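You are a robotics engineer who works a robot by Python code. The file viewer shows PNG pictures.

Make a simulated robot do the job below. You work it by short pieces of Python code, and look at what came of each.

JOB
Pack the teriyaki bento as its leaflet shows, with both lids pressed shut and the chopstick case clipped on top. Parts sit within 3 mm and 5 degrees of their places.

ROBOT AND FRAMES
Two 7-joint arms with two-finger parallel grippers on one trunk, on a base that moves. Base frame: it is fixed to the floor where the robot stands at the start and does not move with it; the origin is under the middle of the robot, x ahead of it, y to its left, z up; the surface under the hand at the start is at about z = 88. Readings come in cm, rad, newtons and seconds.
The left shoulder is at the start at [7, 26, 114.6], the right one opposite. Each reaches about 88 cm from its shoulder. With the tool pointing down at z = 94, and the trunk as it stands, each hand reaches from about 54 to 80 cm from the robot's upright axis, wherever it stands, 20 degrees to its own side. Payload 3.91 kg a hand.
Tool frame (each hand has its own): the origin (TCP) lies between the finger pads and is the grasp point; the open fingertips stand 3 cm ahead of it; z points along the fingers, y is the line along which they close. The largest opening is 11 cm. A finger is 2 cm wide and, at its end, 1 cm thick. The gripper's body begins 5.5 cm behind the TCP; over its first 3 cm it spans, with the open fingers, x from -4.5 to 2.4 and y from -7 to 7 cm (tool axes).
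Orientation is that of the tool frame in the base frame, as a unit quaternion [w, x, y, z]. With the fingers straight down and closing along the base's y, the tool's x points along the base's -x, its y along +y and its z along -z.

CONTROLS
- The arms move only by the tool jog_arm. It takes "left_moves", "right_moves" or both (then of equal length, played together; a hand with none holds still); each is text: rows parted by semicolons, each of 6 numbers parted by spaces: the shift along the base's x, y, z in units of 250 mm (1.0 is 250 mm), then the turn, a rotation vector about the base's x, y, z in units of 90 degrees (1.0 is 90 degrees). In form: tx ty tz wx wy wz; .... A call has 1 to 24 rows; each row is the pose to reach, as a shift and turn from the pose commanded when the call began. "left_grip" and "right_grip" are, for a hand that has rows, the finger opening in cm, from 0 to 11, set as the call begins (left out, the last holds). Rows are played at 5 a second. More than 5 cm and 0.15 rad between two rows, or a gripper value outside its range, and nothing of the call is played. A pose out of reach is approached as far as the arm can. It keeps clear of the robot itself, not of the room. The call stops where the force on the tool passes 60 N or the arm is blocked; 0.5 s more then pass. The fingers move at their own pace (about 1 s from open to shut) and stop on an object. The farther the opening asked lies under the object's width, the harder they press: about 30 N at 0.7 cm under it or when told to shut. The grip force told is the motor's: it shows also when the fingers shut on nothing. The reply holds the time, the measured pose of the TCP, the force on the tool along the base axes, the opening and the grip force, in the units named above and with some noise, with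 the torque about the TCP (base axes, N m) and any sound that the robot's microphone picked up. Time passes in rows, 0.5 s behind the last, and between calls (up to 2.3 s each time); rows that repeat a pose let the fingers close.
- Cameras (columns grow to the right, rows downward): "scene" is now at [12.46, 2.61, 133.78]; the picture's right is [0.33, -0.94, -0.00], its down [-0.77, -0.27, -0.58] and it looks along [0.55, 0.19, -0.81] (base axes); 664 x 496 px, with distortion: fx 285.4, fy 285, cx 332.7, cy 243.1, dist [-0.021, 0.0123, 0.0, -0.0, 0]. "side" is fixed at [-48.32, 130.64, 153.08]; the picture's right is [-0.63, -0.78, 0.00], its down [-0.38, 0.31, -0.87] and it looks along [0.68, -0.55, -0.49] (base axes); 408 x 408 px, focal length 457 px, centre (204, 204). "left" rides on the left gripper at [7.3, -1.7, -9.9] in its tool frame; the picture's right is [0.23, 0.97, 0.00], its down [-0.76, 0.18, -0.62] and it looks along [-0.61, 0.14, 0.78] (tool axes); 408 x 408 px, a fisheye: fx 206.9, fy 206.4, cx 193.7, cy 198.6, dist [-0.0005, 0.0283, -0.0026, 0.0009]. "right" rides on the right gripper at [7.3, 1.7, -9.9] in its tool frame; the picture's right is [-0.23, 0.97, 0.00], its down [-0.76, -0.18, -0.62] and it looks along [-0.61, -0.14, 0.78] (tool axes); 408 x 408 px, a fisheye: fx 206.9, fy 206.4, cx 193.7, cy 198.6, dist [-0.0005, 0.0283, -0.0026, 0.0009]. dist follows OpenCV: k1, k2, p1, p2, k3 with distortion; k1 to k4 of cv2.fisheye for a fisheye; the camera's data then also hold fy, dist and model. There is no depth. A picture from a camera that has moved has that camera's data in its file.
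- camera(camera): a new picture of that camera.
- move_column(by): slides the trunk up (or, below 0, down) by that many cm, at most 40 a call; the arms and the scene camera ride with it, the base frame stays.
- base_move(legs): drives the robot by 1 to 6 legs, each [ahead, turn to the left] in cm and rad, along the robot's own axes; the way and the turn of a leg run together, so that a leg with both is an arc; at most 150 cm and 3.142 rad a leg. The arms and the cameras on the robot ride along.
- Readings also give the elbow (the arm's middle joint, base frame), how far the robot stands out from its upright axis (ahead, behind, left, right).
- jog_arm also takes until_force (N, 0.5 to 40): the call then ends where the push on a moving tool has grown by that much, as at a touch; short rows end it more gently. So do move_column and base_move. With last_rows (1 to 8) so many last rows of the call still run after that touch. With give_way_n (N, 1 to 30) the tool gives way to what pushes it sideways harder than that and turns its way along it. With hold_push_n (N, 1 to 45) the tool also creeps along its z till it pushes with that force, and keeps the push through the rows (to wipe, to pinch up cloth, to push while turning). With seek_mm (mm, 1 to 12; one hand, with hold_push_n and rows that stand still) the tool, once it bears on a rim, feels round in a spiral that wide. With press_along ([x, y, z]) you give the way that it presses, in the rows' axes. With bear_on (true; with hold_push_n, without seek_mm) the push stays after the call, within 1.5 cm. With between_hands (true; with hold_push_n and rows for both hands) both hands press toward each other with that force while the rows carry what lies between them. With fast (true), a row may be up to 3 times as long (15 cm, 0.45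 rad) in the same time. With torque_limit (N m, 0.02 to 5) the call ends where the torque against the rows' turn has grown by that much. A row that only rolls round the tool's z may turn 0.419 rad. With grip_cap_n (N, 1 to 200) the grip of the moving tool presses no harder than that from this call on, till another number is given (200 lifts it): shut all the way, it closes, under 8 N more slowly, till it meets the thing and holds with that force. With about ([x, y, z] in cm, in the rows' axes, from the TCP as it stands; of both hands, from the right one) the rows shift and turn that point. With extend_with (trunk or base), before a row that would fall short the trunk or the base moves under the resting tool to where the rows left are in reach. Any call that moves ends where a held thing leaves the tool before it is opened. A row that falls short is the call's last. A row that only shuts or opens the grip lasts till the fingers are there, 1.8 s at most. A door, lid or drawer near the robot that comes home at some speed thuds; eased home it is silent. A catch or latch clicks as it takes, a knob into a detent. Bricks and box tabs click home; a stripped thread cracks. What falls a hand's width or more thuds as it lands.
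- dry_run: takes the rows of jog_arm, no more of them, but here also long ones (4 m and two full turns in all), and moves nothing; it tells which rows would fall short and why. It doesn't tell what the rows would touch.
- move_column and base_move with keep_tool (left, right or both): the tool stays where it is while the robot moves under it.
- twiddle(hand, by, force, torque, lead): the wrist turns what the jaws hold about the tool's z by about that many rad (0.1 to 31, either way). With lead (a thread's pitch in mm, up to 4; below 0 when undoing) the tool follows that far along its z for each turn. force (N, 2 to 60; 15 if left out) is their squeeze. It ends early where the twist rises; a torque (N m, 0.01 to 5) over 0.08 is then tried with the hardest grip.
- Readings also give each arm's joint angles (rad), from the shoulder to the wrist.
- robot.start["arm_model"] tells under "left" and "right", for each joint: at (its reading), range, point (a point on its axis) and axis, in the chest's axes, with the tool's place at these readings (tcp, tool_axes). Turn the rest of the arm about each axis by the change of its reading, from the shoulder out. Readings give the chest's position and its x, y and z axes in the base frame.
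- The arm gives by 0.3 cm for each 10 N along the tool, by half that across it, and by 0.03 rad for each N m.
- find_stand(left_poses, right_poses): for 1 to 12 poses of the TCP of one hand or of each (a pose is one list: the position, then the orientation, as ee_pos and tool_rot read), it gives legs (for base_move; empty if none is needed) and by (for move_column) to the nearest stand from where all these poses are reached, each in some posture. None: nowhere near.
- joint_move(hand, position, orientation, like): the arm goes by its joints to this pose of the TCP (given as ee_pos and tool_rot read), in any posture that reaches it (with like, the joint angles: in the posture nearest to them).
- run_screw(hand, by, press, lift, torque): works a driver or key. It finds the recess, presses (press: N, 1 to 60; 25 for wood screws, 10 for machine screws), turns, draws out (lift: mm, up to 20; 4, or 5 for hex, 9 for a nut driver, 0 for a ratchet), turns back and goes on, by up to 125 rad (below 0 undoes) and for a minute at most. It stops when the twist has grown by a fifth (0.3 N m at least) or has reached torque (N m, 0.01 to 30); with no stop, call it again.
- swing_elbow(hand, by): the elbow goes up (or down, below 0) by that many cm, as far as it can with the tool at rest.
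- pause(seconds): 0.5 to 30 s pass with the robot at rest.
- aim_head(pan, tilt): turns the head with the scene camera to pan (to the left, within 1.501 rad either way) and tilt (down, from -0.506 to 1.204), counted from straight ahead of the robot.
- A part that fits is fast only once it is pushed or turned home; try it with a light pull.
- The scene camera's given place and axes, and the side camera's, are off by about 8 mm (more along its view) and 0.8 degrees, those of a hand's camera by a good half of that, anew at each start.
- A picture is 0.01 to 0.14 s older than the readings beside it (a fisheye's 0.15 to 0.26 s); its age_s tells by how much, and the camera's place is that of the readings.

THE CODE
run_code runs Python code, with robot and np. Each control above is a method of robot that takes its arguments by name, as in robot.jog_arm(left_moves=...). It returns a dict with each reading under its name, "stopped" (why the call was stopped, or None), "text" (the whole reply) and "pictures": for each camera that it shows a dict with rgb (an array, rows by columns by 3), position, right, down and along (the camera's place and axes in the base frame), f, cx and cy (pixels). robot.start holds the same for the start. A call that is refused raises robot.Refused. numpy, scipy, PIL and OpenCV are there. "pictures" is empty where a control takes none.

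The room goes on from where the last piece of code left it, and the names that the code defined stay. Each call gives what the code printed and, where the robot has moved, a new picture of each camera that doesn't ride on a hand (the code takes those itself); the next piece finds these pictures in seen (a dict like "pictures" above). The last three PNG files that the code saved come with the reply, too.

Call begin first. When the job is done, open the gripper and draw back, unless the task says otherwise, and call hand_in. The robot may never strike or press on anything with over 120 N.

Request:
begin()

```text
The code runs in /workdir/runs/start0.
t: 0.0
left_ee_pos: [58.49, 24.2, 120.92]
left_tool_rot: [0.0, 0.0, 1.0, 0.0]
left_contact_force: [0.5, 0.4, 0.7]
left_torque: [0.0, 0.03, -0.01]
left_grip_width: 10.98
left_grasp_force: 0.0
left_joint angles: [2.438, 0.105, -2.508, 1.068, -1.459, 1.105, 2.155]
left_elbow: [33.52, 28.06, 141.9]
right_ee_pos: [36.9, -11.38, 116.95]
right_tool_rot: [0.0, 0.0, 1.0, 0.0]
right_contact_force: [0.4, 0.2, 0.5]
right_torque: [-0.02, 0.01, 0.02]
right_grip_width: 11.0
right_grasp_force: 0.0
right_joint angles: [2.367, 0.351, -1.522, 2.07, -1.459, 0.808, -2.925]
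right_elbow: [32.37, -35.87, 140.9]
trunk travel left (down, up): [-65.6, 28.4]
robot x, y, heading: [-0.06, -0.79, 0.005]
stands out: [63.8, 28.4, 36.0, 41.9]
chest position: [-0.01, -0.01, 114.61]
chest axes: [[1.0, 0.0, -0.0002], [0.0, 1.0, 0.0], [0.0002, 0.0, 1.0]]
head pan, tilt: [0.339, 0.949]
at 0 s; pictures: scene, side
```

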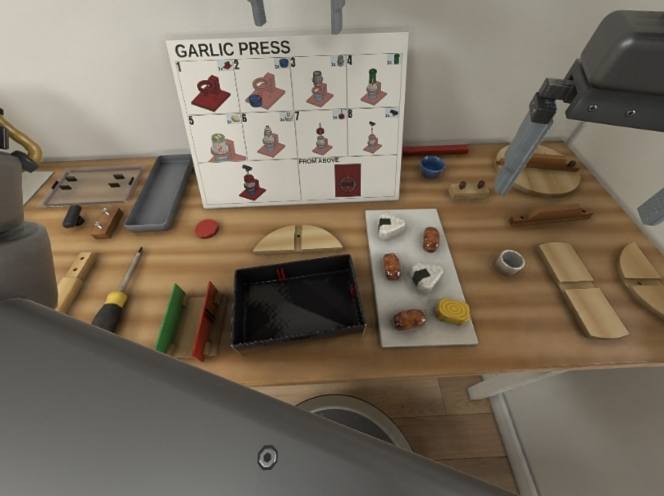

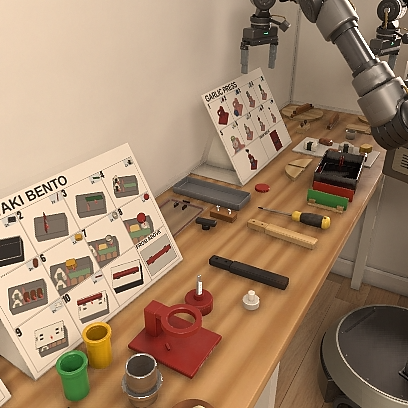

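```python
import numpy as np, cv2, os
from PIL import Image
print(robot.start.keys())
print(robot.start["arm_model"])
def save(p,name,scale=2,crop=None):
    im=p['rgb'] if isinstance(p,dict) else p
    if crop is not None:
        x0,y0,x1,y1=crop
        im=im[y0:y1,x0:x1]
    im=cv2.resize(np.ascontiguousarray(im),None,fx=scale,fy=scale,interpolation=cv2.INTER_CUBIC)
    Image.fromarray(im).save(name)
P=robot.start['pictures']
for k,v in P.items():
    print(k,{a:b for a,b in v.items() if a!='rgb'})
save(P['scene'],'a.png',2)
save(P['side'],'b.png',3)
```

```text
dict_keys(['stopped', 'text', 't', 'left_ee_pos', 'left_tool_rot', 'left_contact_force', 'left_torque', 'left_grip_width', 'left_grasp_force', 'left_joint angles', 'left_elbow', 'right_ee_pos', 'right_tool_rot', 'right_contact_force', 'right_torque', 'right_grip_width', 'right_grasp_force', 'right_joint angles', 'right_elbow', 'trunk travel left (down, up)', 'robot x, y, heading', 'stands out', 'chest position', 'chest axes', 'head pan, tilt', 'pictures', 'arm_model'])
{'left': {'at': [2.43822, 0.1042, -2.50751, 1.06779, -1.45997, 1.1041, 2.15548], 'range': [[-1.15192, 2.96706], [-0.40143, 2.56563], [-2.56563, 2.56563], [0.03491, 2.51327], [-1.46608, 1.46608], [-2.00713, 2.00713], [-3.00197, 3.00197]], 'point': [[6.98, 18.78, 0.01], [6.98, 26.01, 0.01], [14.28, 27.2, 8.62], [33.35, 28.12, 27.25], [54.61, 18.47, 28.87], [58.44, 24.24, 25.38], [58.44, 24.24, 19.88]], 'axis': [[0.0, -1.0, 0.0], [-0.7628, 0.0, 0.6466], [-0.6431, -0.104, -0.7587], [0.3978, 0.8012, -0.447], [-0.2481, -0.3752, -0.8931], [-0.8339, 0.552, -0.0002], [-0.0003, 0.0, 1.0]], 'slides': [False, False, False, False, False, False, False], 'tcp': [58.44, 24.24, 6.38], 'tool_axes': [[-1.0, 0.0001, -0.0003], [0.0001, 1.0, 0.0], [0.0003, 0.0, -1.0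]]}, 'right': {'at': [2.36736, 0.35029, -1.5221, 2.06961, -1.45997, 0.80826, -2.92552], 'range': [[-1.15192, 2.96706], [-0.40143, 2.56563], [-2.56563, 2.56563], [0.03491, 2.51327], [-1.46608, 1.46608], [-2.00713, 2.00713], [-3.00197, 3.00197]], 'point': [[6.98, -18.78, 0.01], [6.98, -26.02, 0.01], [14.43, -29.91, 7.63], [32.46, -36.09, 26.29], [31.44, -12.7, 26.77], [36.92, -11.51, 21.41], [36.92, -11.5, 15.91]], 'axis': [[0.0, -1.0, 0.0], [0.7151, 0.0, -0.699], [0.6566, -0.3432, 0.6717], [-0.7259, -0.0457, 0.6863], [0.6746, 0.1474, 0.7234], [-0.2137, 0.9769, 0.0002], [0.0003, 0.0003, -1.0]], 'slides': [False, False, False, False, False, False, False], 'tcp': [36.92, -11.5, 2.41], 'tool_axes': [[-1.0, 0.0007, -0.0003], [0.0007, 1.0, 0.0003], [0.0003, 0.0003, -1.0]]}}
scene {'position': array([ 12.46,   2.61, 133.78]), 'right': array([ 3.324e-01, -9.432e-01, -1.000e-04]), 'down': array([-0.767 , -0.2703, -0.5819]), 'along': array([ 0.5488,  0.1934, -0.8133]), 'f': 285.4, 'cx': 332.7, 'cy': 243.1, 'fy': 285.0, 'dist': array([-0.021 ,  0.0123,  0.    , -0.    ,  0.    ]), 'model': 'radial', 'age_s': 0.051}
right {'position': array([ 29.68,  -9.83, 126.8 ]), 'right': array([0.2272, 0.9739, 0.0011]), 'down': array([ 0.7616, -0.1784,  0.623 ]), 'along': array([ 0.6069, -0.1407, -0.7822]), 'f': 206.9, 'cx': 193.7, 'cy': 198.6, 'fy': 206.4, 'dist': array([-0.0005,  0.0283, -0.0026,  0.0009]), 'model': 'fisheye', 'age_s': 0.201}
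left {'position': array([ 51.13,  22.55, 130.85]), 'right': array([-2.257e-01,  9.742e-01, -1.000e-04]), 'down': array([0.7624, 0.1767, 0.6225]), 'along': array([ 0.6064,  0.1404, -0.7826]), 'f': 206.9, 'cx': 193.7, 'cy': 198.6, 'fy': 206.4, 'dist': array([-0.0005,  0.0283, -0.0026,  0.0009]), 'model': 'fisheye', 'age_s': 0.19}
side {'position': array([-48.32, 130.64, 153.08]), 'right': array([-0.6285, -0.7778,  0.    ]), 'down': array([-0.3808,  0.3077, -0.8719]), 'along': array([ 0.6782, -0.548 , -0.4896]), 'f': 457.0, 'cx': 204.0, 'cy': 204.0, 'age_s': 0.041}
at 0 s; pictures: a.png, b.png
```

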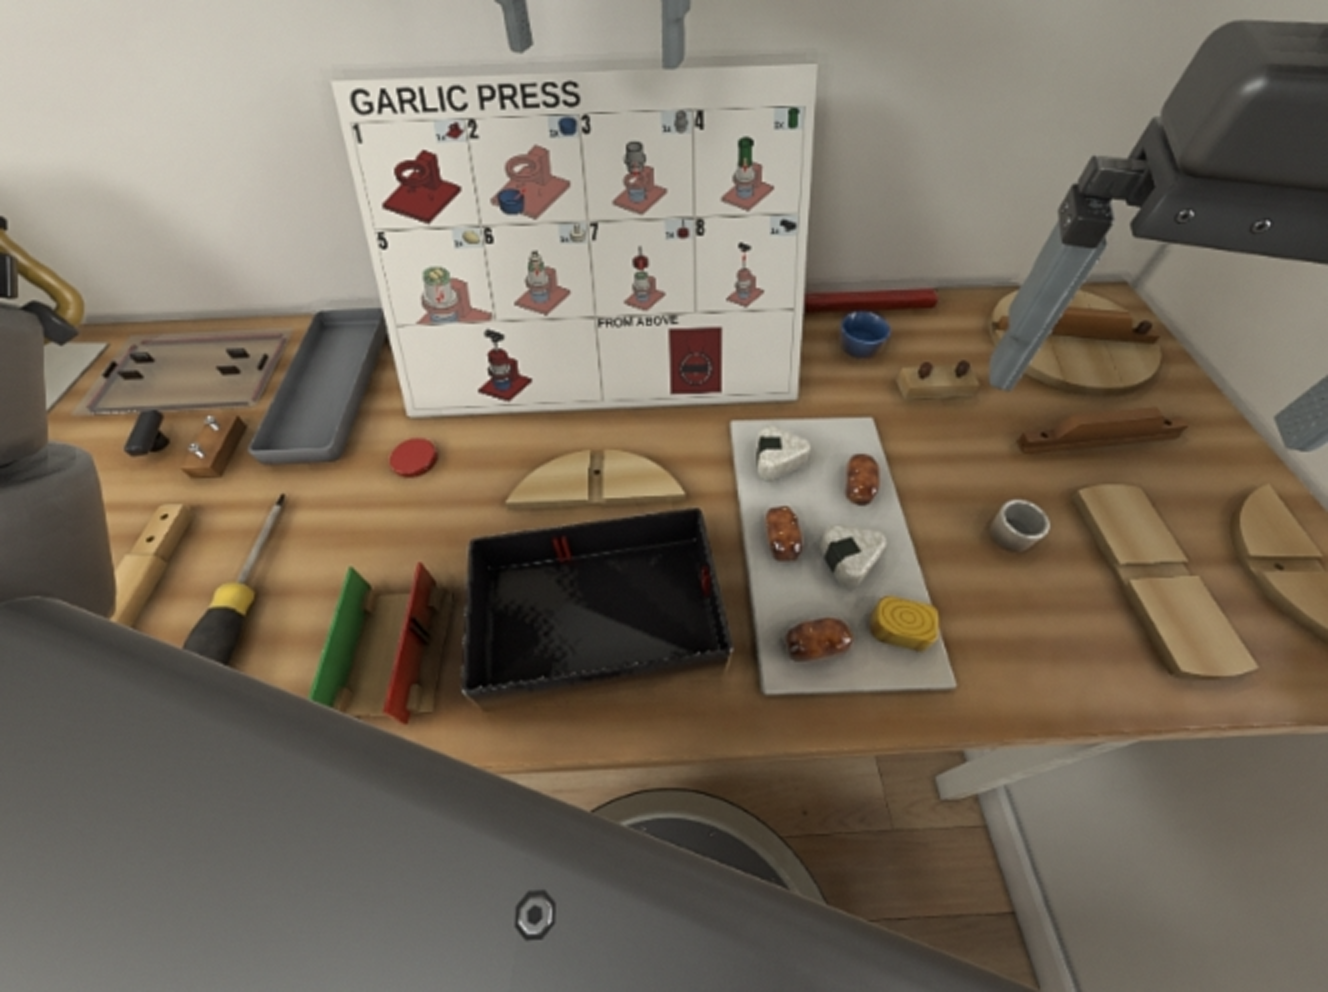

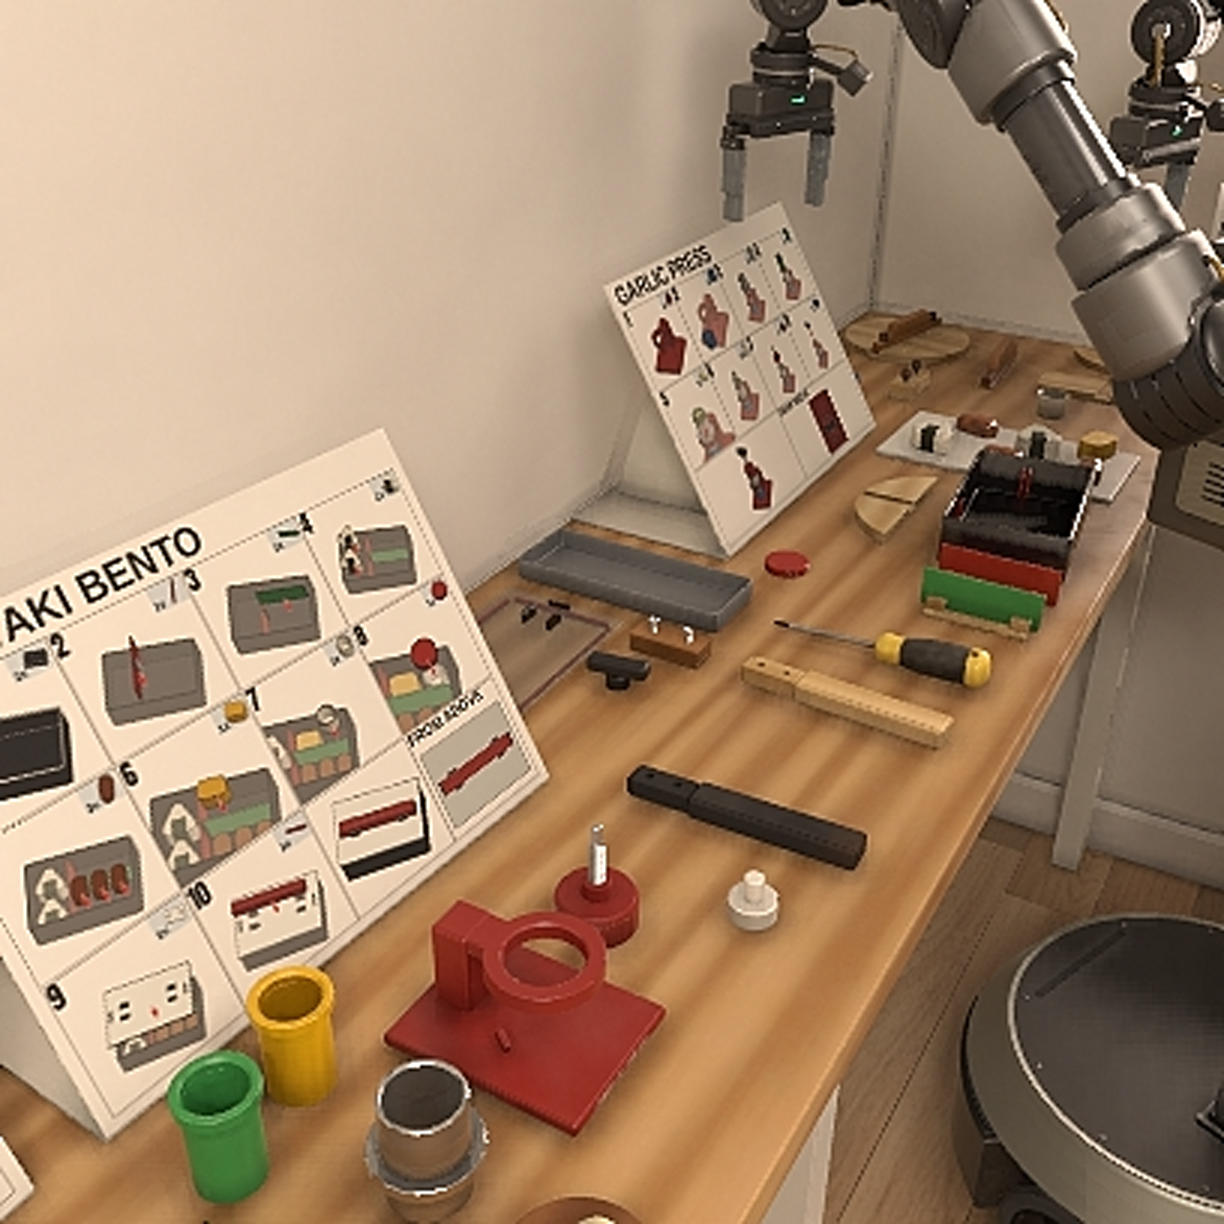

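```python
from scipy.spatial.transform import Rotation as Rot
def Rc(p): return np.array([p['right'],p['down'],p['along']],float)
def proj(p,X):
    X=np.asarray(X,float); sh=X.shape[:-1]
    c=(X.reshape(-1,3)-p['position'])@Rc(p).T
    fx=p['f']; fy=p.get('fy',fx); m=p.get('model')
    if m=='fisheye':
        r=np.hypot(c[:,0],c[:,1]); th=np.arctan2(r,c[:,2]); k=p['dist']
        td=th*(1+k[0]*th**2+k[1]*th**4+k[2]*th**6+k[3]*th**8)
        s=td/np.maximum(r,1e-9); u=c[:,0]*s; v=c[:,1]*s
    else:
        z=np.where(c[:,2]>1e-3,c[:,2],1e-3)
        u=c[:,0]/z; v=c[:,1]/z
        if m=='radial':
            k=p['dist']; r2=u*u+v*v; s=1+k[0]*r2+k[1]*r2*r2; u=u*s; v=v*s
    return np.stack([u*fx+p['cx'],v*fy+p['cy']],-1).reshape(sh+(2,))
def ray(p,uv):
    fx=p['f']; fy=p.get('fy',fx); m=p.get('model')
    u=(uv[0]-p['cx'])/fx; v=(uv[1]-p['cy'])/fy
    if m=='fisheye':
        td=np.hypot(u,v); k=p['dist']; th=td
        for i in range(30):
            th=th-(th*(1+k[0]*th**2+k[1]*th**4+k[2]*th**6+k[3]*th**8)-td)/(1+3*k[0]*th**2+5*k[1]*th**4+7*k[2]*th**6+9*k[3]*th**8)
        s=np.sin(th)/max(td,1e-9); c=np.array([u*s,v*s,np.cos(th)])
    else:
        x,y=u,v
        if m=='radial':
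            k=p['dist']
            for i in range(30):
                r2=x*x+y*y; s=1+k[0]*r2+k[1]*r2*r2; x=u/s; y=v/s
        c=np.array([x,y,1.0]); c/=np.linalg.norm(c)
    return c@Rc(p)
def hit(p,uv,z=88.0):
    d=ray(p,uv); return p['position']+d*(z-p['position'][2])/d[2]
def tri(obs):
    A=np.zeros((3,3)); b=np.zeros(3)
    for p,uv in obs:
        d=ray(p,uv); M=np.eye(3)-np.outer(d,d); A+=M; b+=M@p['position']
    X=np.linalg.solve(A,b)
    return X,[np.round(proj(p,X)-uv,1) for p,uv in obs]
def ortho(p,x0,x1,y0,y1,z=88.0,res=10,grid=5,name=None):
    # up = +x, left = +y
    xs=x1-(np.arange(int((x1-x0)*res))+.5)/res; ys=y1-(np.arange(int((y1-y0)*res))+.5)/res
    Y,X=np.meshgrid(ys,xs)
    uv=proj(p,np.stack([X,Y,np.full_like(X,z)],-1)).astype(np.float32)
    im=cv2.remap(p['rgb'],uv[...,0],uv[...,1],cv2.INTER_CUBIC)
    if grid:
        ov=im.copy()
        for x in np.arange(np.ceil(x0/grid)*grid,x1,grid):
            r=int((x1-x)*res); cv2.line(ov,(0,r),(im.shape[1],r),(0,255,255),1)
        for y in np.arange(np.ceil(y0/grid)*grid,y1,grid):
            c=int((y1-y)*res); cv2.line(ov,(c,0),(c,im.shape[0]),(0,255,255),1)
        im=cv2.addWeighted(im,.75,ov,.25,0)
        for x in np.arange(np.ceil(x0/grid)*grid,x1,grid):
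            r=int((x1-x)*res); cv2.putText(im,'%g'%x,(2,r-2),0,.4,(0,255,255),1)
        for y in np.arange(np.ceil(y0/grid)*grid,y1,grid):
            c=int((y1-y)*res); cv2.putText(im,'%g'%y,(c+2,12),0,.4,(0,255,255),1)
    if name: Image.fromarray(im).save(name)
    return im
ortho(P['scene'],-10,90,-50,90,res=9,grid=10,name='a.png')
ortho(P['side'],-30,80,-30,130,res=8,grid=10,name='b.png')
L=robot.camera(camera='left')['pictures']['left']; R=robot.camera(camera='right')['pictures']['right']
save(np.hstack([L['rgb'],R['rgb']]),'c.png',2)
```

```text
at 0 s; pictures: a.png, b.png, c.png
```

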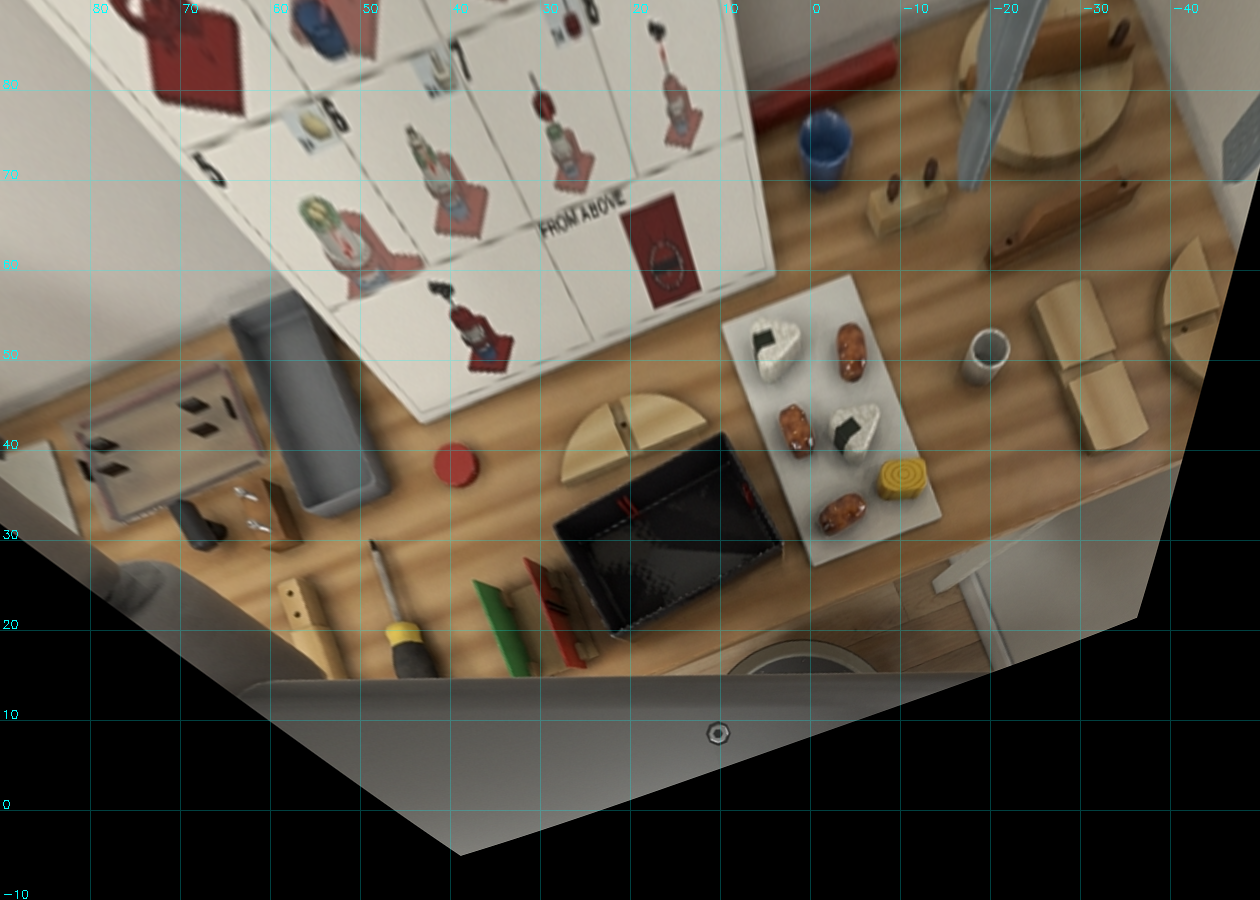

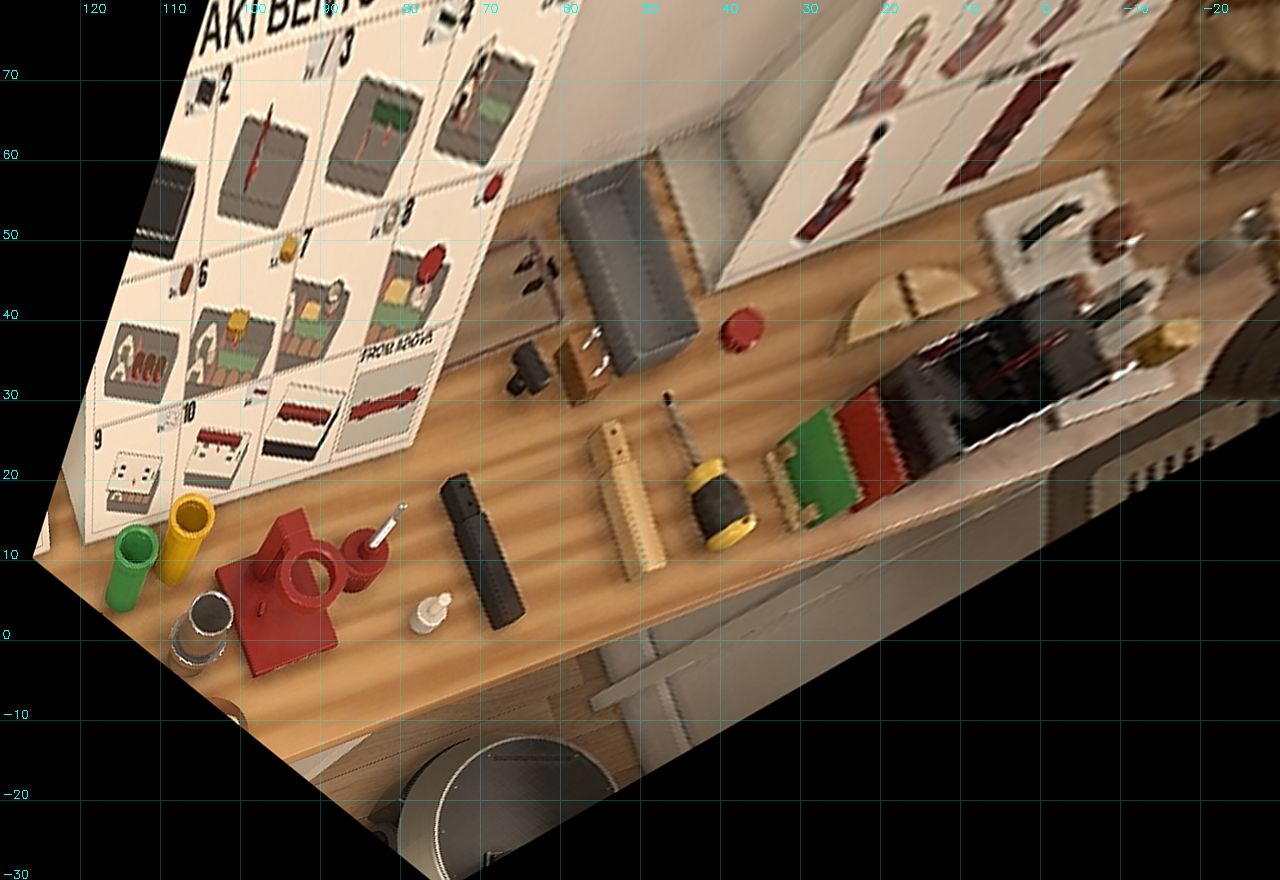

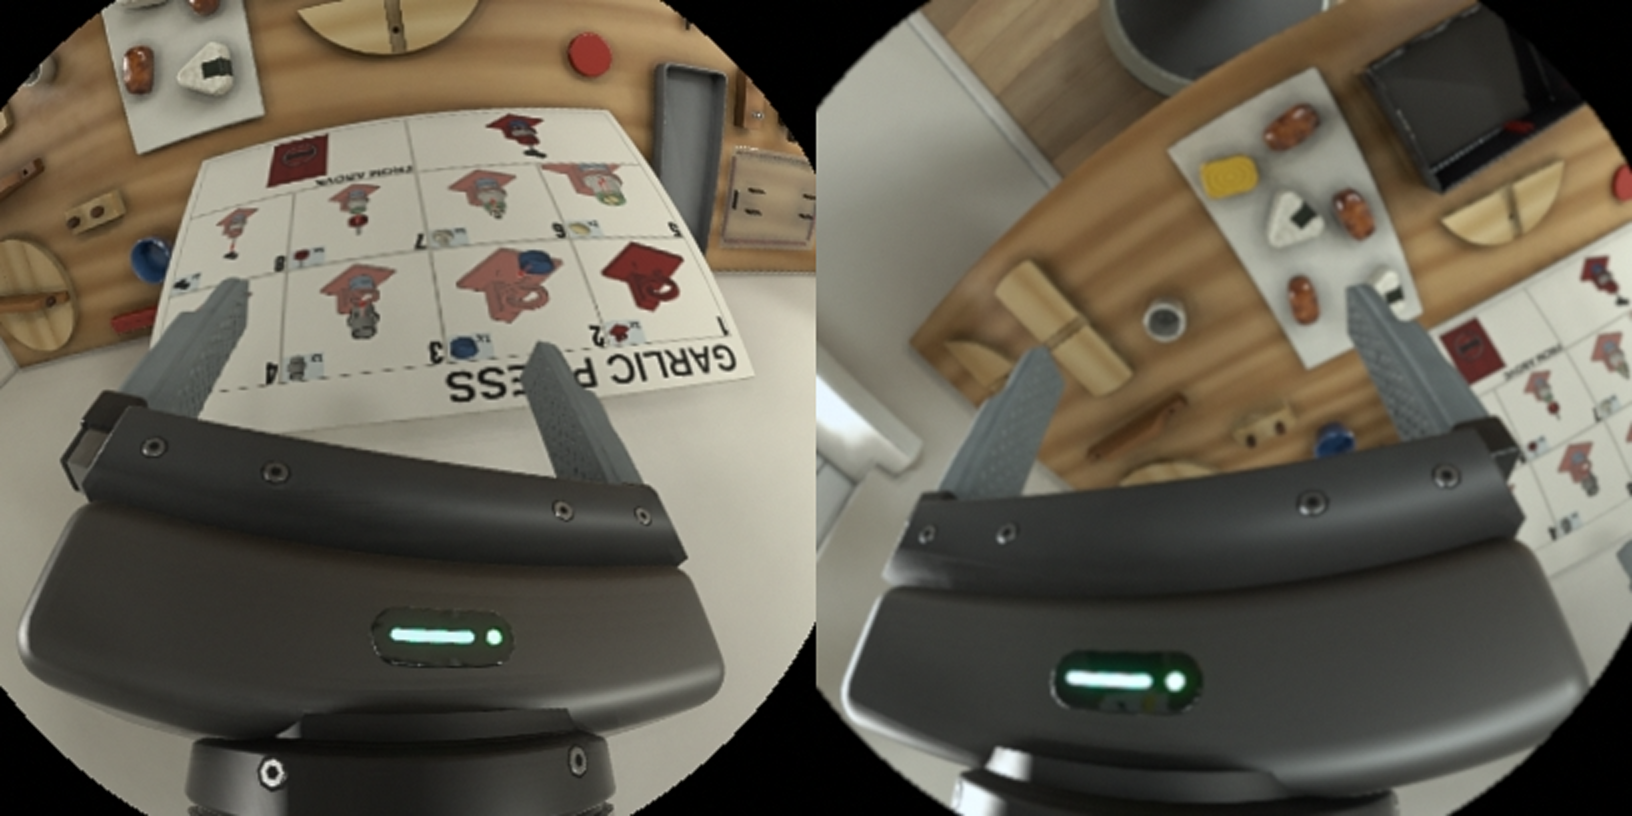

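```python
ims=[]
for pan,tilt in [(1.3,0.5),(-0.4,0.7),(-1.4,0.7)]:
    r=robot.aim_head(pan=pan,tilt=tilt)
    p=robot.camera(camera='scene')['pictures']['scene']; ims.append(p)
save(ims[0],'a.png',2); save(ims[1],'b.png',1.5); save(ims[2],'c.png',1.5)
print(r['text'])
```

```text
t: 5.4
left_ee_pos: [58.49, 24.2, 120.92]
left_tool_rot: [0.0, 0.0, 1.0, 0.0]
left_contact_force: [1.2, 0.7, -0.6]
left_torque: [0.04, 0.01, 0.01]
left_grip_width: 10.98
left_grasp_force: 0.1
left_joint angles: [2.438, 0.105, -2.508, 1.068, -1.459, 1.105, 2.155]
left_elbow: [33.52, 28.06, 141.9]
right_ee_pos: [36.9, -11.38, 116.95]
right_tool_rot: [0.0, 0.0, 1.0, 0.0]
right_contact_force: [0.4, 0.4, -0.1]
right_torque: [0.05, 0.02, 0.0]
right_grip_width: 11.0
right_grasp_force: 0.0
right_joint angles: [2.367, 0.351, -1.522, 2.07, -1.459, 0.808, -2.925]
right_elbow: [32.37, -35.87, 140.9]
trunk travel left (down, up): [-65.6, 28.4]
robot x, y, heading: [-0.06, -0.79, 0.005]
stands out: [63.8, 28.4, 36.0, 41.9]
chest position: [-0.01, -0.01, 114.61]
chest axes: [[1.0, 0.0, -0.0002], [0.0, 1.0, 0.0], [0.0002, 0.0, 1.0]]
head pan, tilt: [-1.4, 0.7]
at 5 s; pictures: scene, side, a.png, b.png, c.png
```

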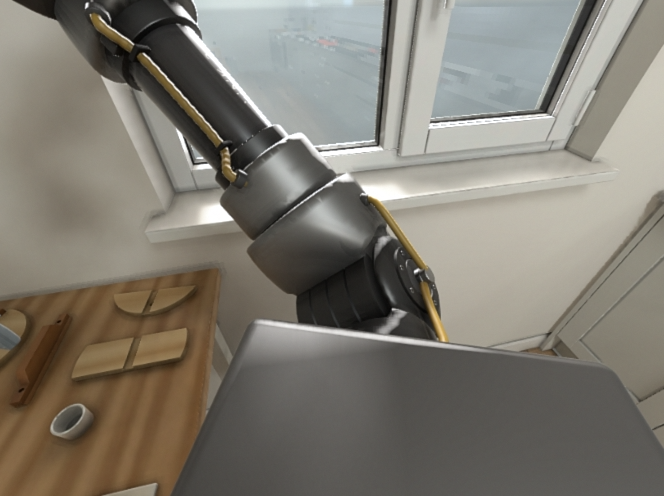

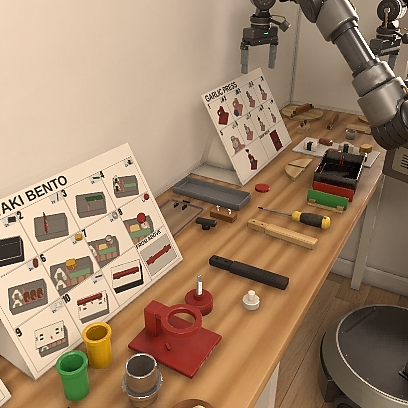

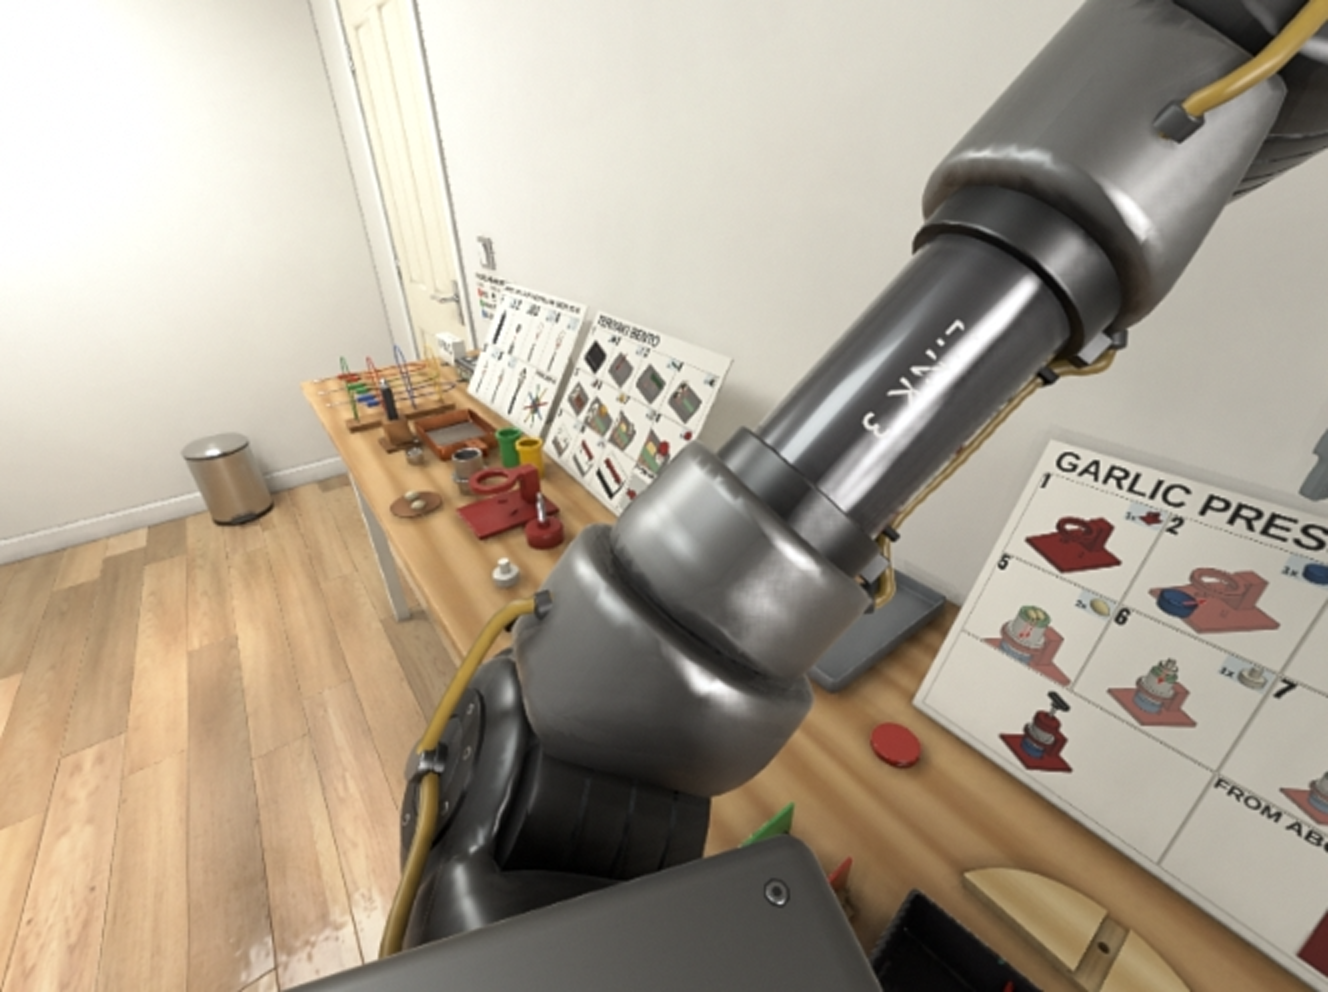

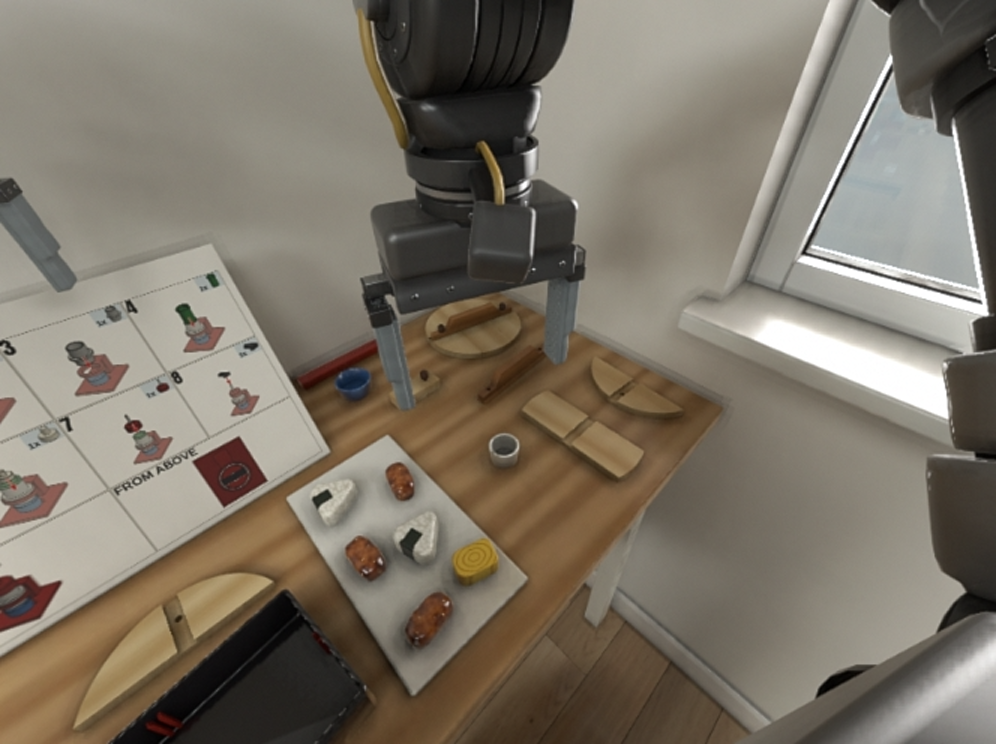

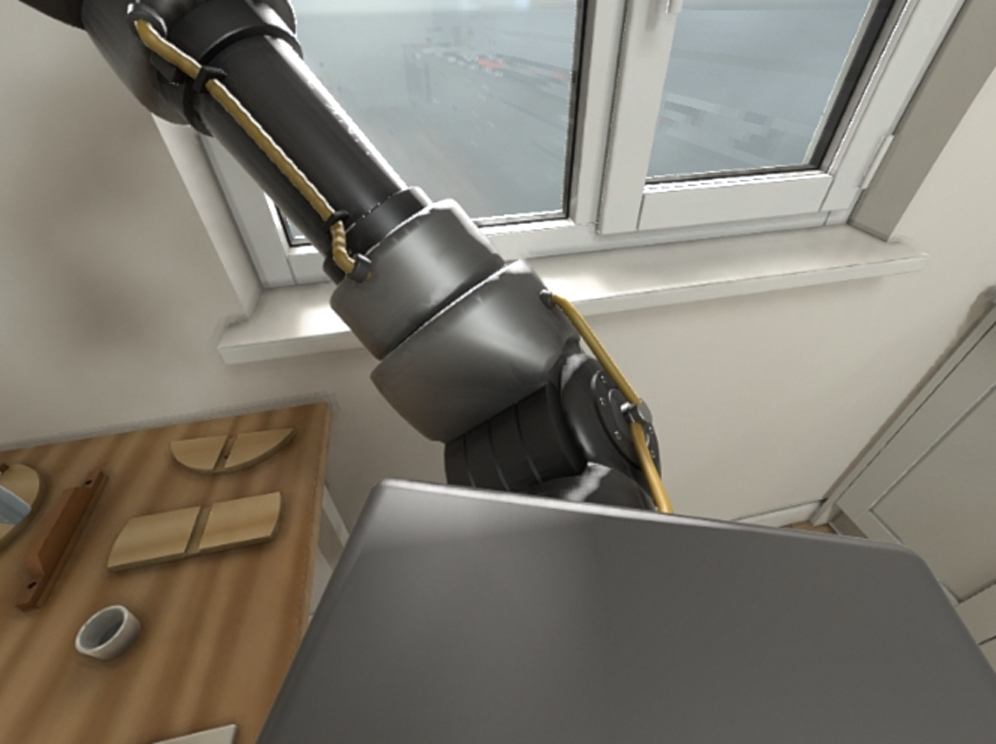

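```python
sd=P['side']
print('TR',tri([(sd,np.array([385,430])/3),(ims[0],np.array([733,357])/2)]))
BR=hit(sd,np.array([550,775])/3); BL=hit(sd,np.array([105,1138])/3); print(BR,BL)
print('floor corner',hit(ims[2],(555,350),0))
print('table corner',hit(ims[2],(329/1.5,402/1.5),88), hit(ims[1],(722/1.5,407/1.5),88), hit(ims[1],(507/1.5,293/1.5),88))
print('edge',hit(P['scene'],(240,386)),hit(P['scene'],(660,365)))
print('garlic',tri([(sd,np.array([781,203])/3),(P['scene'],np.array([817,66])/2)]),tri([(sd,np.array([604,285])/3),(P['scene'],np.array([333,82])/2)]))
AM=robot.start['arm_model']
S={}
def upd(r):
    S.update({k:v for k,v in r.items() if k!='pictures'}); return r
upd(r)
def q2R(q): return Rot.from_quat([q[1],q[2],q[3],q[0]]).as_matrix()
def R2q(R):
    q=Rot.from_matrix(R).as_quat(); return [float(q[3]),float(q[0]),float(q[1]),float(q[2])]
def pose(h): return np.array(S[h+'_ee_pos'],float),q2R(S[h+'_tool_rot'])
def fk_chest(h,q):
    m=AM[h]; R=np.eye(3); t=np.zeros(3); pts=[]; axs=[]
    for i in range(7):
        a=np.array(m['axis'][i]); a=a/np.linalg.norm(a); c=np.array(m['point'][i])
        pts.append(R@c+t); axs.append(R@a)
        Ri=Rot.from_rotvec(a*(q[i]-m['at'][i])).as_matrix()
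        t=R@(c-Ri@c)+t; R=R@Ri
    return R@np.array(m['tcp'])+t, R@np.array(m['tool_axes']).T, np.array(pts), np.array(axs)
def chest(): return np.array(S['chest position'],float),np.array(S['chest axes'],float).T
def fk(h,q=None,ch=None):
    if q is None: q=S[h+'_joint angles']
    c,C=ch or chest(); p,R,pts,axs=fk_chest(h,q)
    return C@p+c,C@R,pts@C.T+c,axs@C.T
def ik(h,p,R,q0=None,ch=None,it=100):
    q=np.array(S[h+'_joint angles'] if q0 is None else q0,float); rg=np.array(AM[h]['range']); lo=rg[:,0]+.03; hi=rg[:,1]-.03
    for k in range(it):
        pp,RR,pts,axs=fk(h,q,ch)
        e=np.r_[(p-pp)/30,Rot.from_matrix(R@RR.T).as_rotvec()]
        if np.linalg.norm(e)<1e-3: break
        J=np.vstack([np.cross(axs,pp-pts).T/30,axs.T])
        free=np.ones(7,bool)
        for _ in range(3):
            Jf=J*free; dq=Jf.T@np.linalg.solve(Jf@Jf.T+1e-3*np.eye(6),e)
            bad=((q<=lo+1e-6)&(dq<0))|((q>=hi-1e-6)&(dq>0))
            if not bad.any(): break
            free&=~bad
        n=np.abs(dq).max(); 
        if n>.3: dq*=.3/n
        q=np.clip(q+dq,lo,hi)
    return q,np.linalg.norm(e)
for h in('left','right'): print(fk(h)[0],pose(h)[0]); print(fk(h)[2].round(1))
```

```text
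TR (array([ 37.8255824 ,  83.23257691, 115.01674473]), [array([-0.9, -2.3]), array([-0.9,  1.8])])
[24.22907346 78.39674864 88.        ] [ 12.05407378 119.40147857  88.        ]
floor corner [ -93.29145956 -103.381991      0.        ]
table corner [ 41.16595479 -51.63564003  88.        ] [ 43.062621   -53.78394141  88.        ] [ 87.64503132 -36.61955131  88.        ]
edge [14.66439863 17.71806805 88.        ] [ 38.38659274 -40.80530897  88.        ]
garlic (array([ 69.54238408,   9.32883276, 115.50123891]), [array([-0.1, -0.8]), array([-0.5,  2. ])]) (array([ 55.6363926 ,  47.58411197, 114.99132785]), [array([0.2, 0.6]), array([-0.3, -1.3])])
[ 58.43442454  24.25403137 120.96034513] [ 58.49  24.2  120.92]
[[  7.   18.8 114.6]
 [  7.   26.  114.6]
 [ 14.3  27.2 123.2]
 [ 33.4  28.1 141.8]
 [ 54.6  18.5 143.5]
 [ 58.4  24.3 140. ]
 [ 58.4  24.3 134.5]]
[ 36.91182637 -11.50894652 117.00431793] [ 36.9  -11.38 116.95]
[[  7.  -18.8 114.6]
 [  7.  -26.  114.6]
 [ 14.4 -29.9 122.2]
 [ 32.5 -36.1 140.9]
 [ 31.4 -12.7 141.4]
 [ 36.9 -11.5 136. ]
 [ 36.9 -11.5 130.5]]
at 5 s; pictures: none, as the robot has not moved
```

```python
import time
TH=np.radians(22.0)
def Rz(a): return Rot.from_euler('z',a).as_matrix()
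TW=Rz(TH)
def W(u,v,z): return TW@np.array([u,v,z],float)
def T(p): return TW.T@np.asarray(p,float)
RD=np.diag([-1.,1,-1])
def brief(r,hs=('left','right')):
    s='t%.0f stop=%s'%(r['t'],r['stopped'])
    for h in hs:
        s+='\n %s T=%s F=%s tq=%s w=%.2f g=%.1f'%(h,T(r[h+'_ee_pos']).round(2),T(r[h+'_contact_force']).round(1),T(r[h+'_torque']).round(2),r[h+'_grip_width'],r[h+'_grasp_force'])
    known=set(robot.start.keys())
    for k in r:
        if k not in known: s+='\n  %s: %s'%(k,r[k])
    print(s)
def cam(n): return robot.camera(camera=n)['pictures'][n]
def base():
    c,C=chest(); return T(c).round(1),np.degrees(np.arctan2(C[1,0],C[0,0])-TH).round(1)
upd(robot.aim_head(pan=0,tilt=0.7))
r=upd(robot.base_move(legs=[[-30,0]])); brief(r); print(base(),r['robot x, y, heading'])
```

```text
t10 stop=None
 left T=[ 36.05  11.49 120.81] F=[ 0.4  0.1 -0.2] tq=[-0.01  0.03 -0.01] w=10.98 g=0.0
 right T=[  2.72 -13.49 116.82] F=[-0.2 -0.1 -1.5] tq=[ 0.03 -0.01 -0.02] w=11.00 g=0.0
(array([-27.2,  10.9, 114.6]), np.float64(-22.1)) [-29.54, 0.35, -0.001]
at 10 s; pictures: scene, side
```

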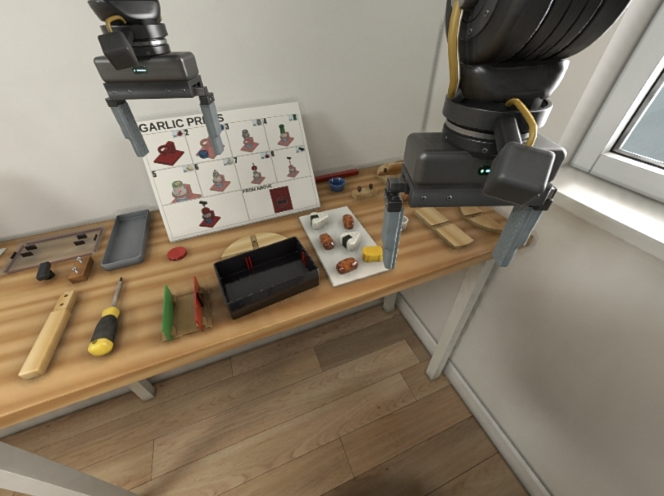

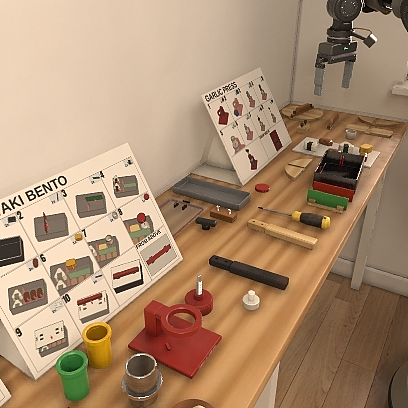

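```python
r=upd(robot.base_move(legs=[[0,np.radians(103)],[64,0],[0,np.radians(-81)]])); brief(r); print(base(),r['robot x, y, heading'])
upd(robot.aim_head(pan=0.1,tilt=0.5))
p=cam('scene'); save(p,'a.png',2)
```

```text
t21 stop=None
 left T=[ 42.26  95.22 120.94] F=[-0.4  0.5  0.3] tq=[-0.   -0.01 -0.02] w=10.98 g=0.1
 right T=[ 20.19  59.68 116.9 ] F=[-1.1  0.   0.5] tq=[ 0.02 -0.01  0.06] w=11.00 g=0.0
(array([-16.4,  71.6, 114.6]), np.float64(-0.7)) [-42.22, 60.38, 0.371]
at 22 s; pictures: scene, side, a.png
```

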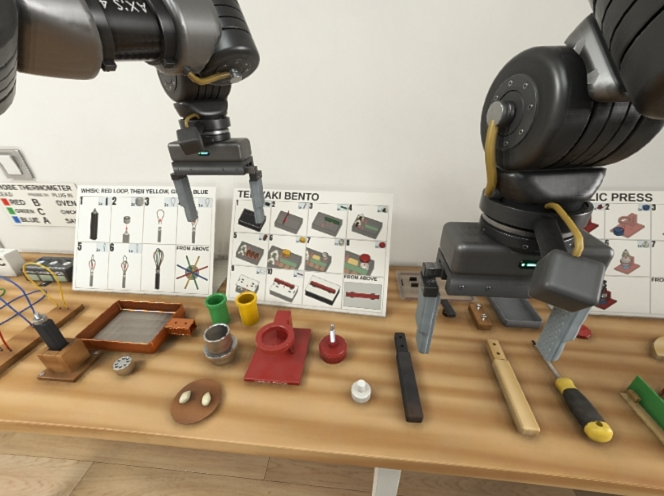

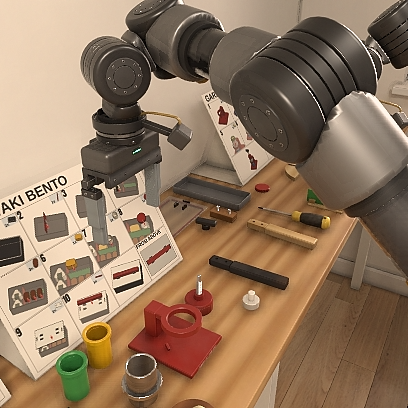

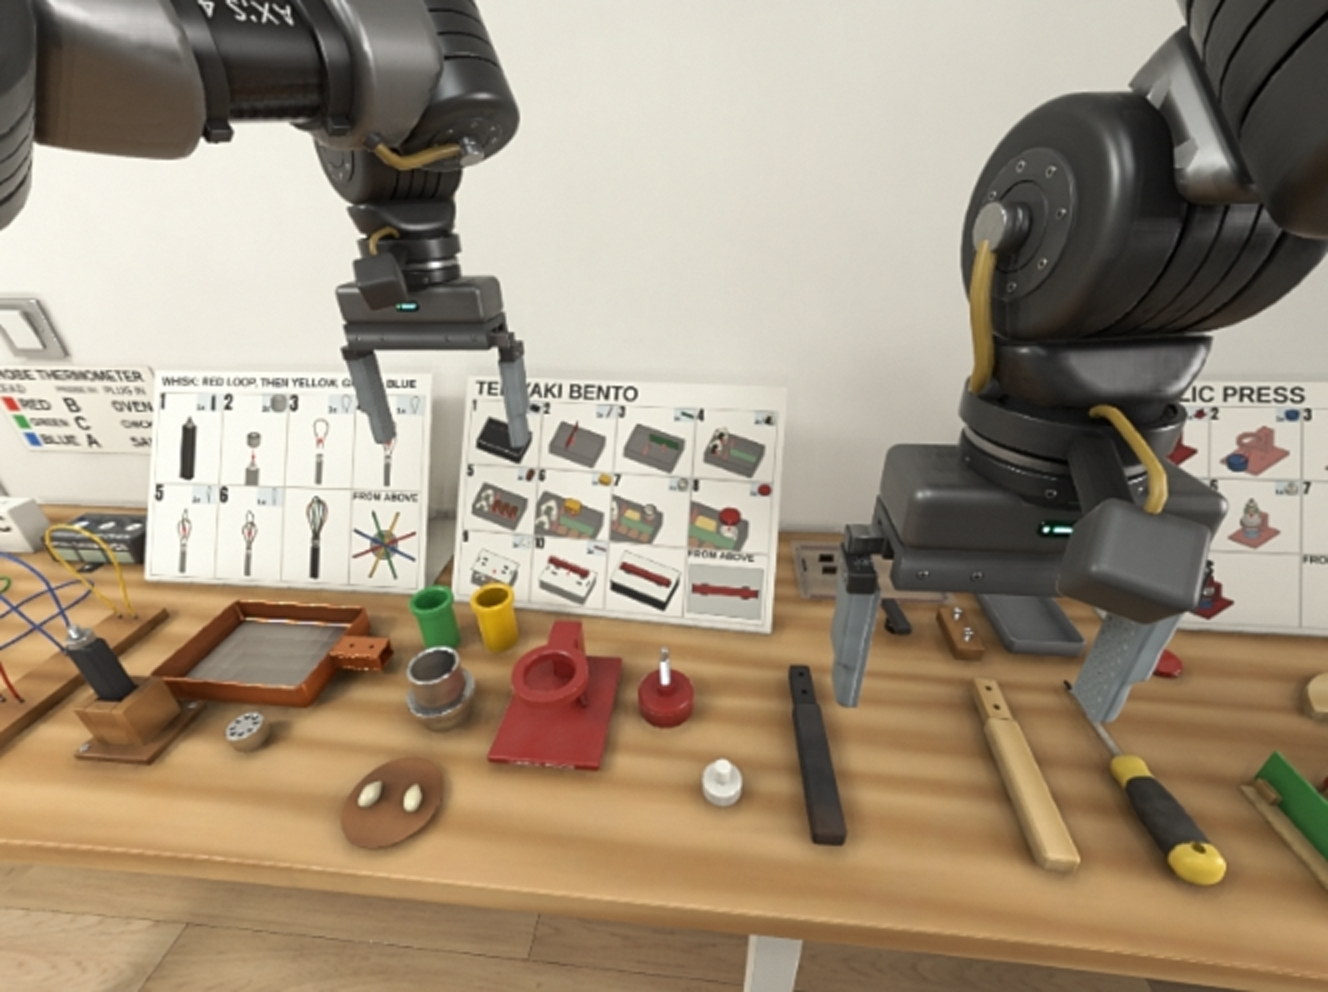

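```python
def TR(yaw=0,pitch=0,roll=0):
    # tool rotation in WORLD frame; angles in deg in the table frame
    return Rz(TH+np.radians(yaw))@Rot.from_euler('y',-np.radians(pitch)).as_matrix()@Rot.from_euler('x',np.radians(roll)).as_matrix()@RD
def rows_for(p0,R0,p1,R1,step=2.5,astep=0.1,nmin=1):
    d=p1-p0; w=Rot.from_matrix(R1@R0.T).as_rotvec()
    n=max(nmin,int(np.ceil(np.linalg.norm(d)/step)),int(np.ceil(np.linalg.norm(w)/astep)))
    return [np.r_[d*(i+1)/n/25,w*(i+1)/n/(np.pi/2)] for i in range(n)]
def fmt(rows): return '; '.join(' '.join('%.5f'%x for x in r) for r in rows)
def dry(h,p=None,R=None):
    p0,R0=pose(h); p1=p0 if p is None else W(*p); R1=R0 if R is None else R
    rows=rows_for(p0,R0,p1,R1,5,0.15)
    if len(rows)>24: rows=[rows[int(i)] for i in np.linspace(0,len(rows)-1,24)]
    r=robot.dry_run(**{h+'_moves':fmt(rows)}); return r['text']
def go(h,p=None,R=None,grip=None,step=2.5,astep=0.1,nmin=1,hold=0,quiet=False,**kw):
    p0,R0=pose(h); p1=p0 if p is None else W(*p); R1=R0 if R is None else R
    while True:
        p0,R0=pose(h)
        rows=rows_for(p0,R0,p1,R1,step,astep,nmin)
        last=len(rows)+hold<=24
        rows=(rows+[rows[-1]]*hold) if last else rows[:22]
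        a={h+'_moves':fmt(rows)}
        if grip is not None: a[h+'_grip']=grip
        r=upd(robot.jog_arm(**a,**kw))
        if last or r['stopped']: break
        if np.linalg.norm(pose(h)[0]-p0)<.3 and Rot.from_matrix(pose(h)[1]@R0.T).magnitude()<.05: break
    pe,Re=pose(h)
    if not quiet or r['stopped']:
        brief(r,(h,)); print('  err',T(pe-p1).round(2),np.degrees(T(Rot.from_matrix(Re@R1.T).as_rotvec())).round(1))
    return r
LC=T([24.9,101.3,101.5]); print(LC)
print(dry('left',LC+[-12,0,12],TR(-5,48)))
```

```text
[ 61.03452589  84.59602029 101.5       ]
every row is in reach
at 22 s; pictures: scene, side
```

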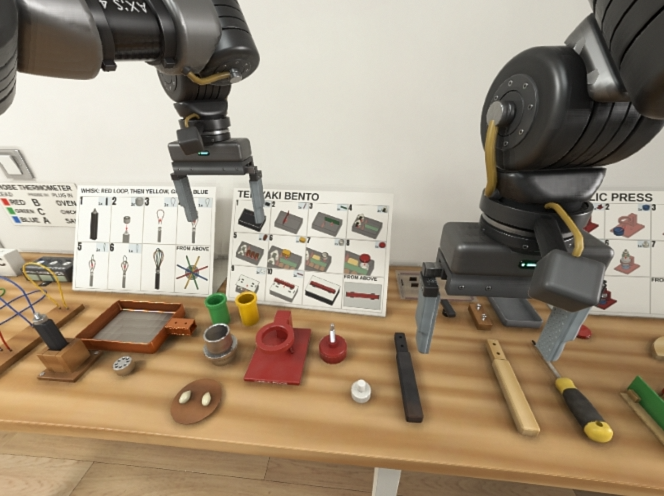

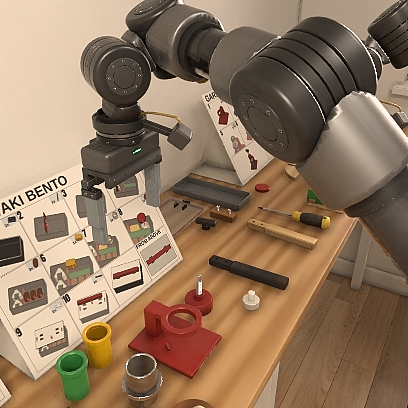

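```python
go('left',LC+[-12,0,12],TR(-5,48))
def plane_view(p,O,ex,ey,w,h,res=30):
    a=(np.arange(int(w*res))+.5)/res; b=(np.arange(int(h*res))+.5)/res
    A,B=np.meshgrid(a,b); X=O+A[...,None]*ex+B[...,None]*ey
    uv=proj(p,X).astype(np.float32)
    return cv2.remap(p['rgb'],uv[...,0],uv[...,1],cv2.INTER_CUBIC)
lex=(BR-BL)/np.linalg.norm(BR-BL); ley=BR-np.array([37.8,83.2,115.0]); ley-=lex*(ley@lex); ley/=np.linalg.norm(ley)
LO=BL-ley*32-lex*2
p=cam('left'); save(p,'a.png',2)
Image.fromarray(plane_view(p,LO,lex,ley,47,34,30)).save('b.png')
```

```text
t24 stop=None
 left T=[ 49.24  84.38 113.59] F=[ 0.3 -0.   0.4] tq=[-0.    0.02  0.01] w=10.98 g=0.0
  left joints allow a turn about the tool's z of: [6.109, -0.175]
  err [ 0.21 -0.22  0.09] [-0.1 -0.1  0.1]
at 25 s; pictures: scene, side, a.png, b.png
```

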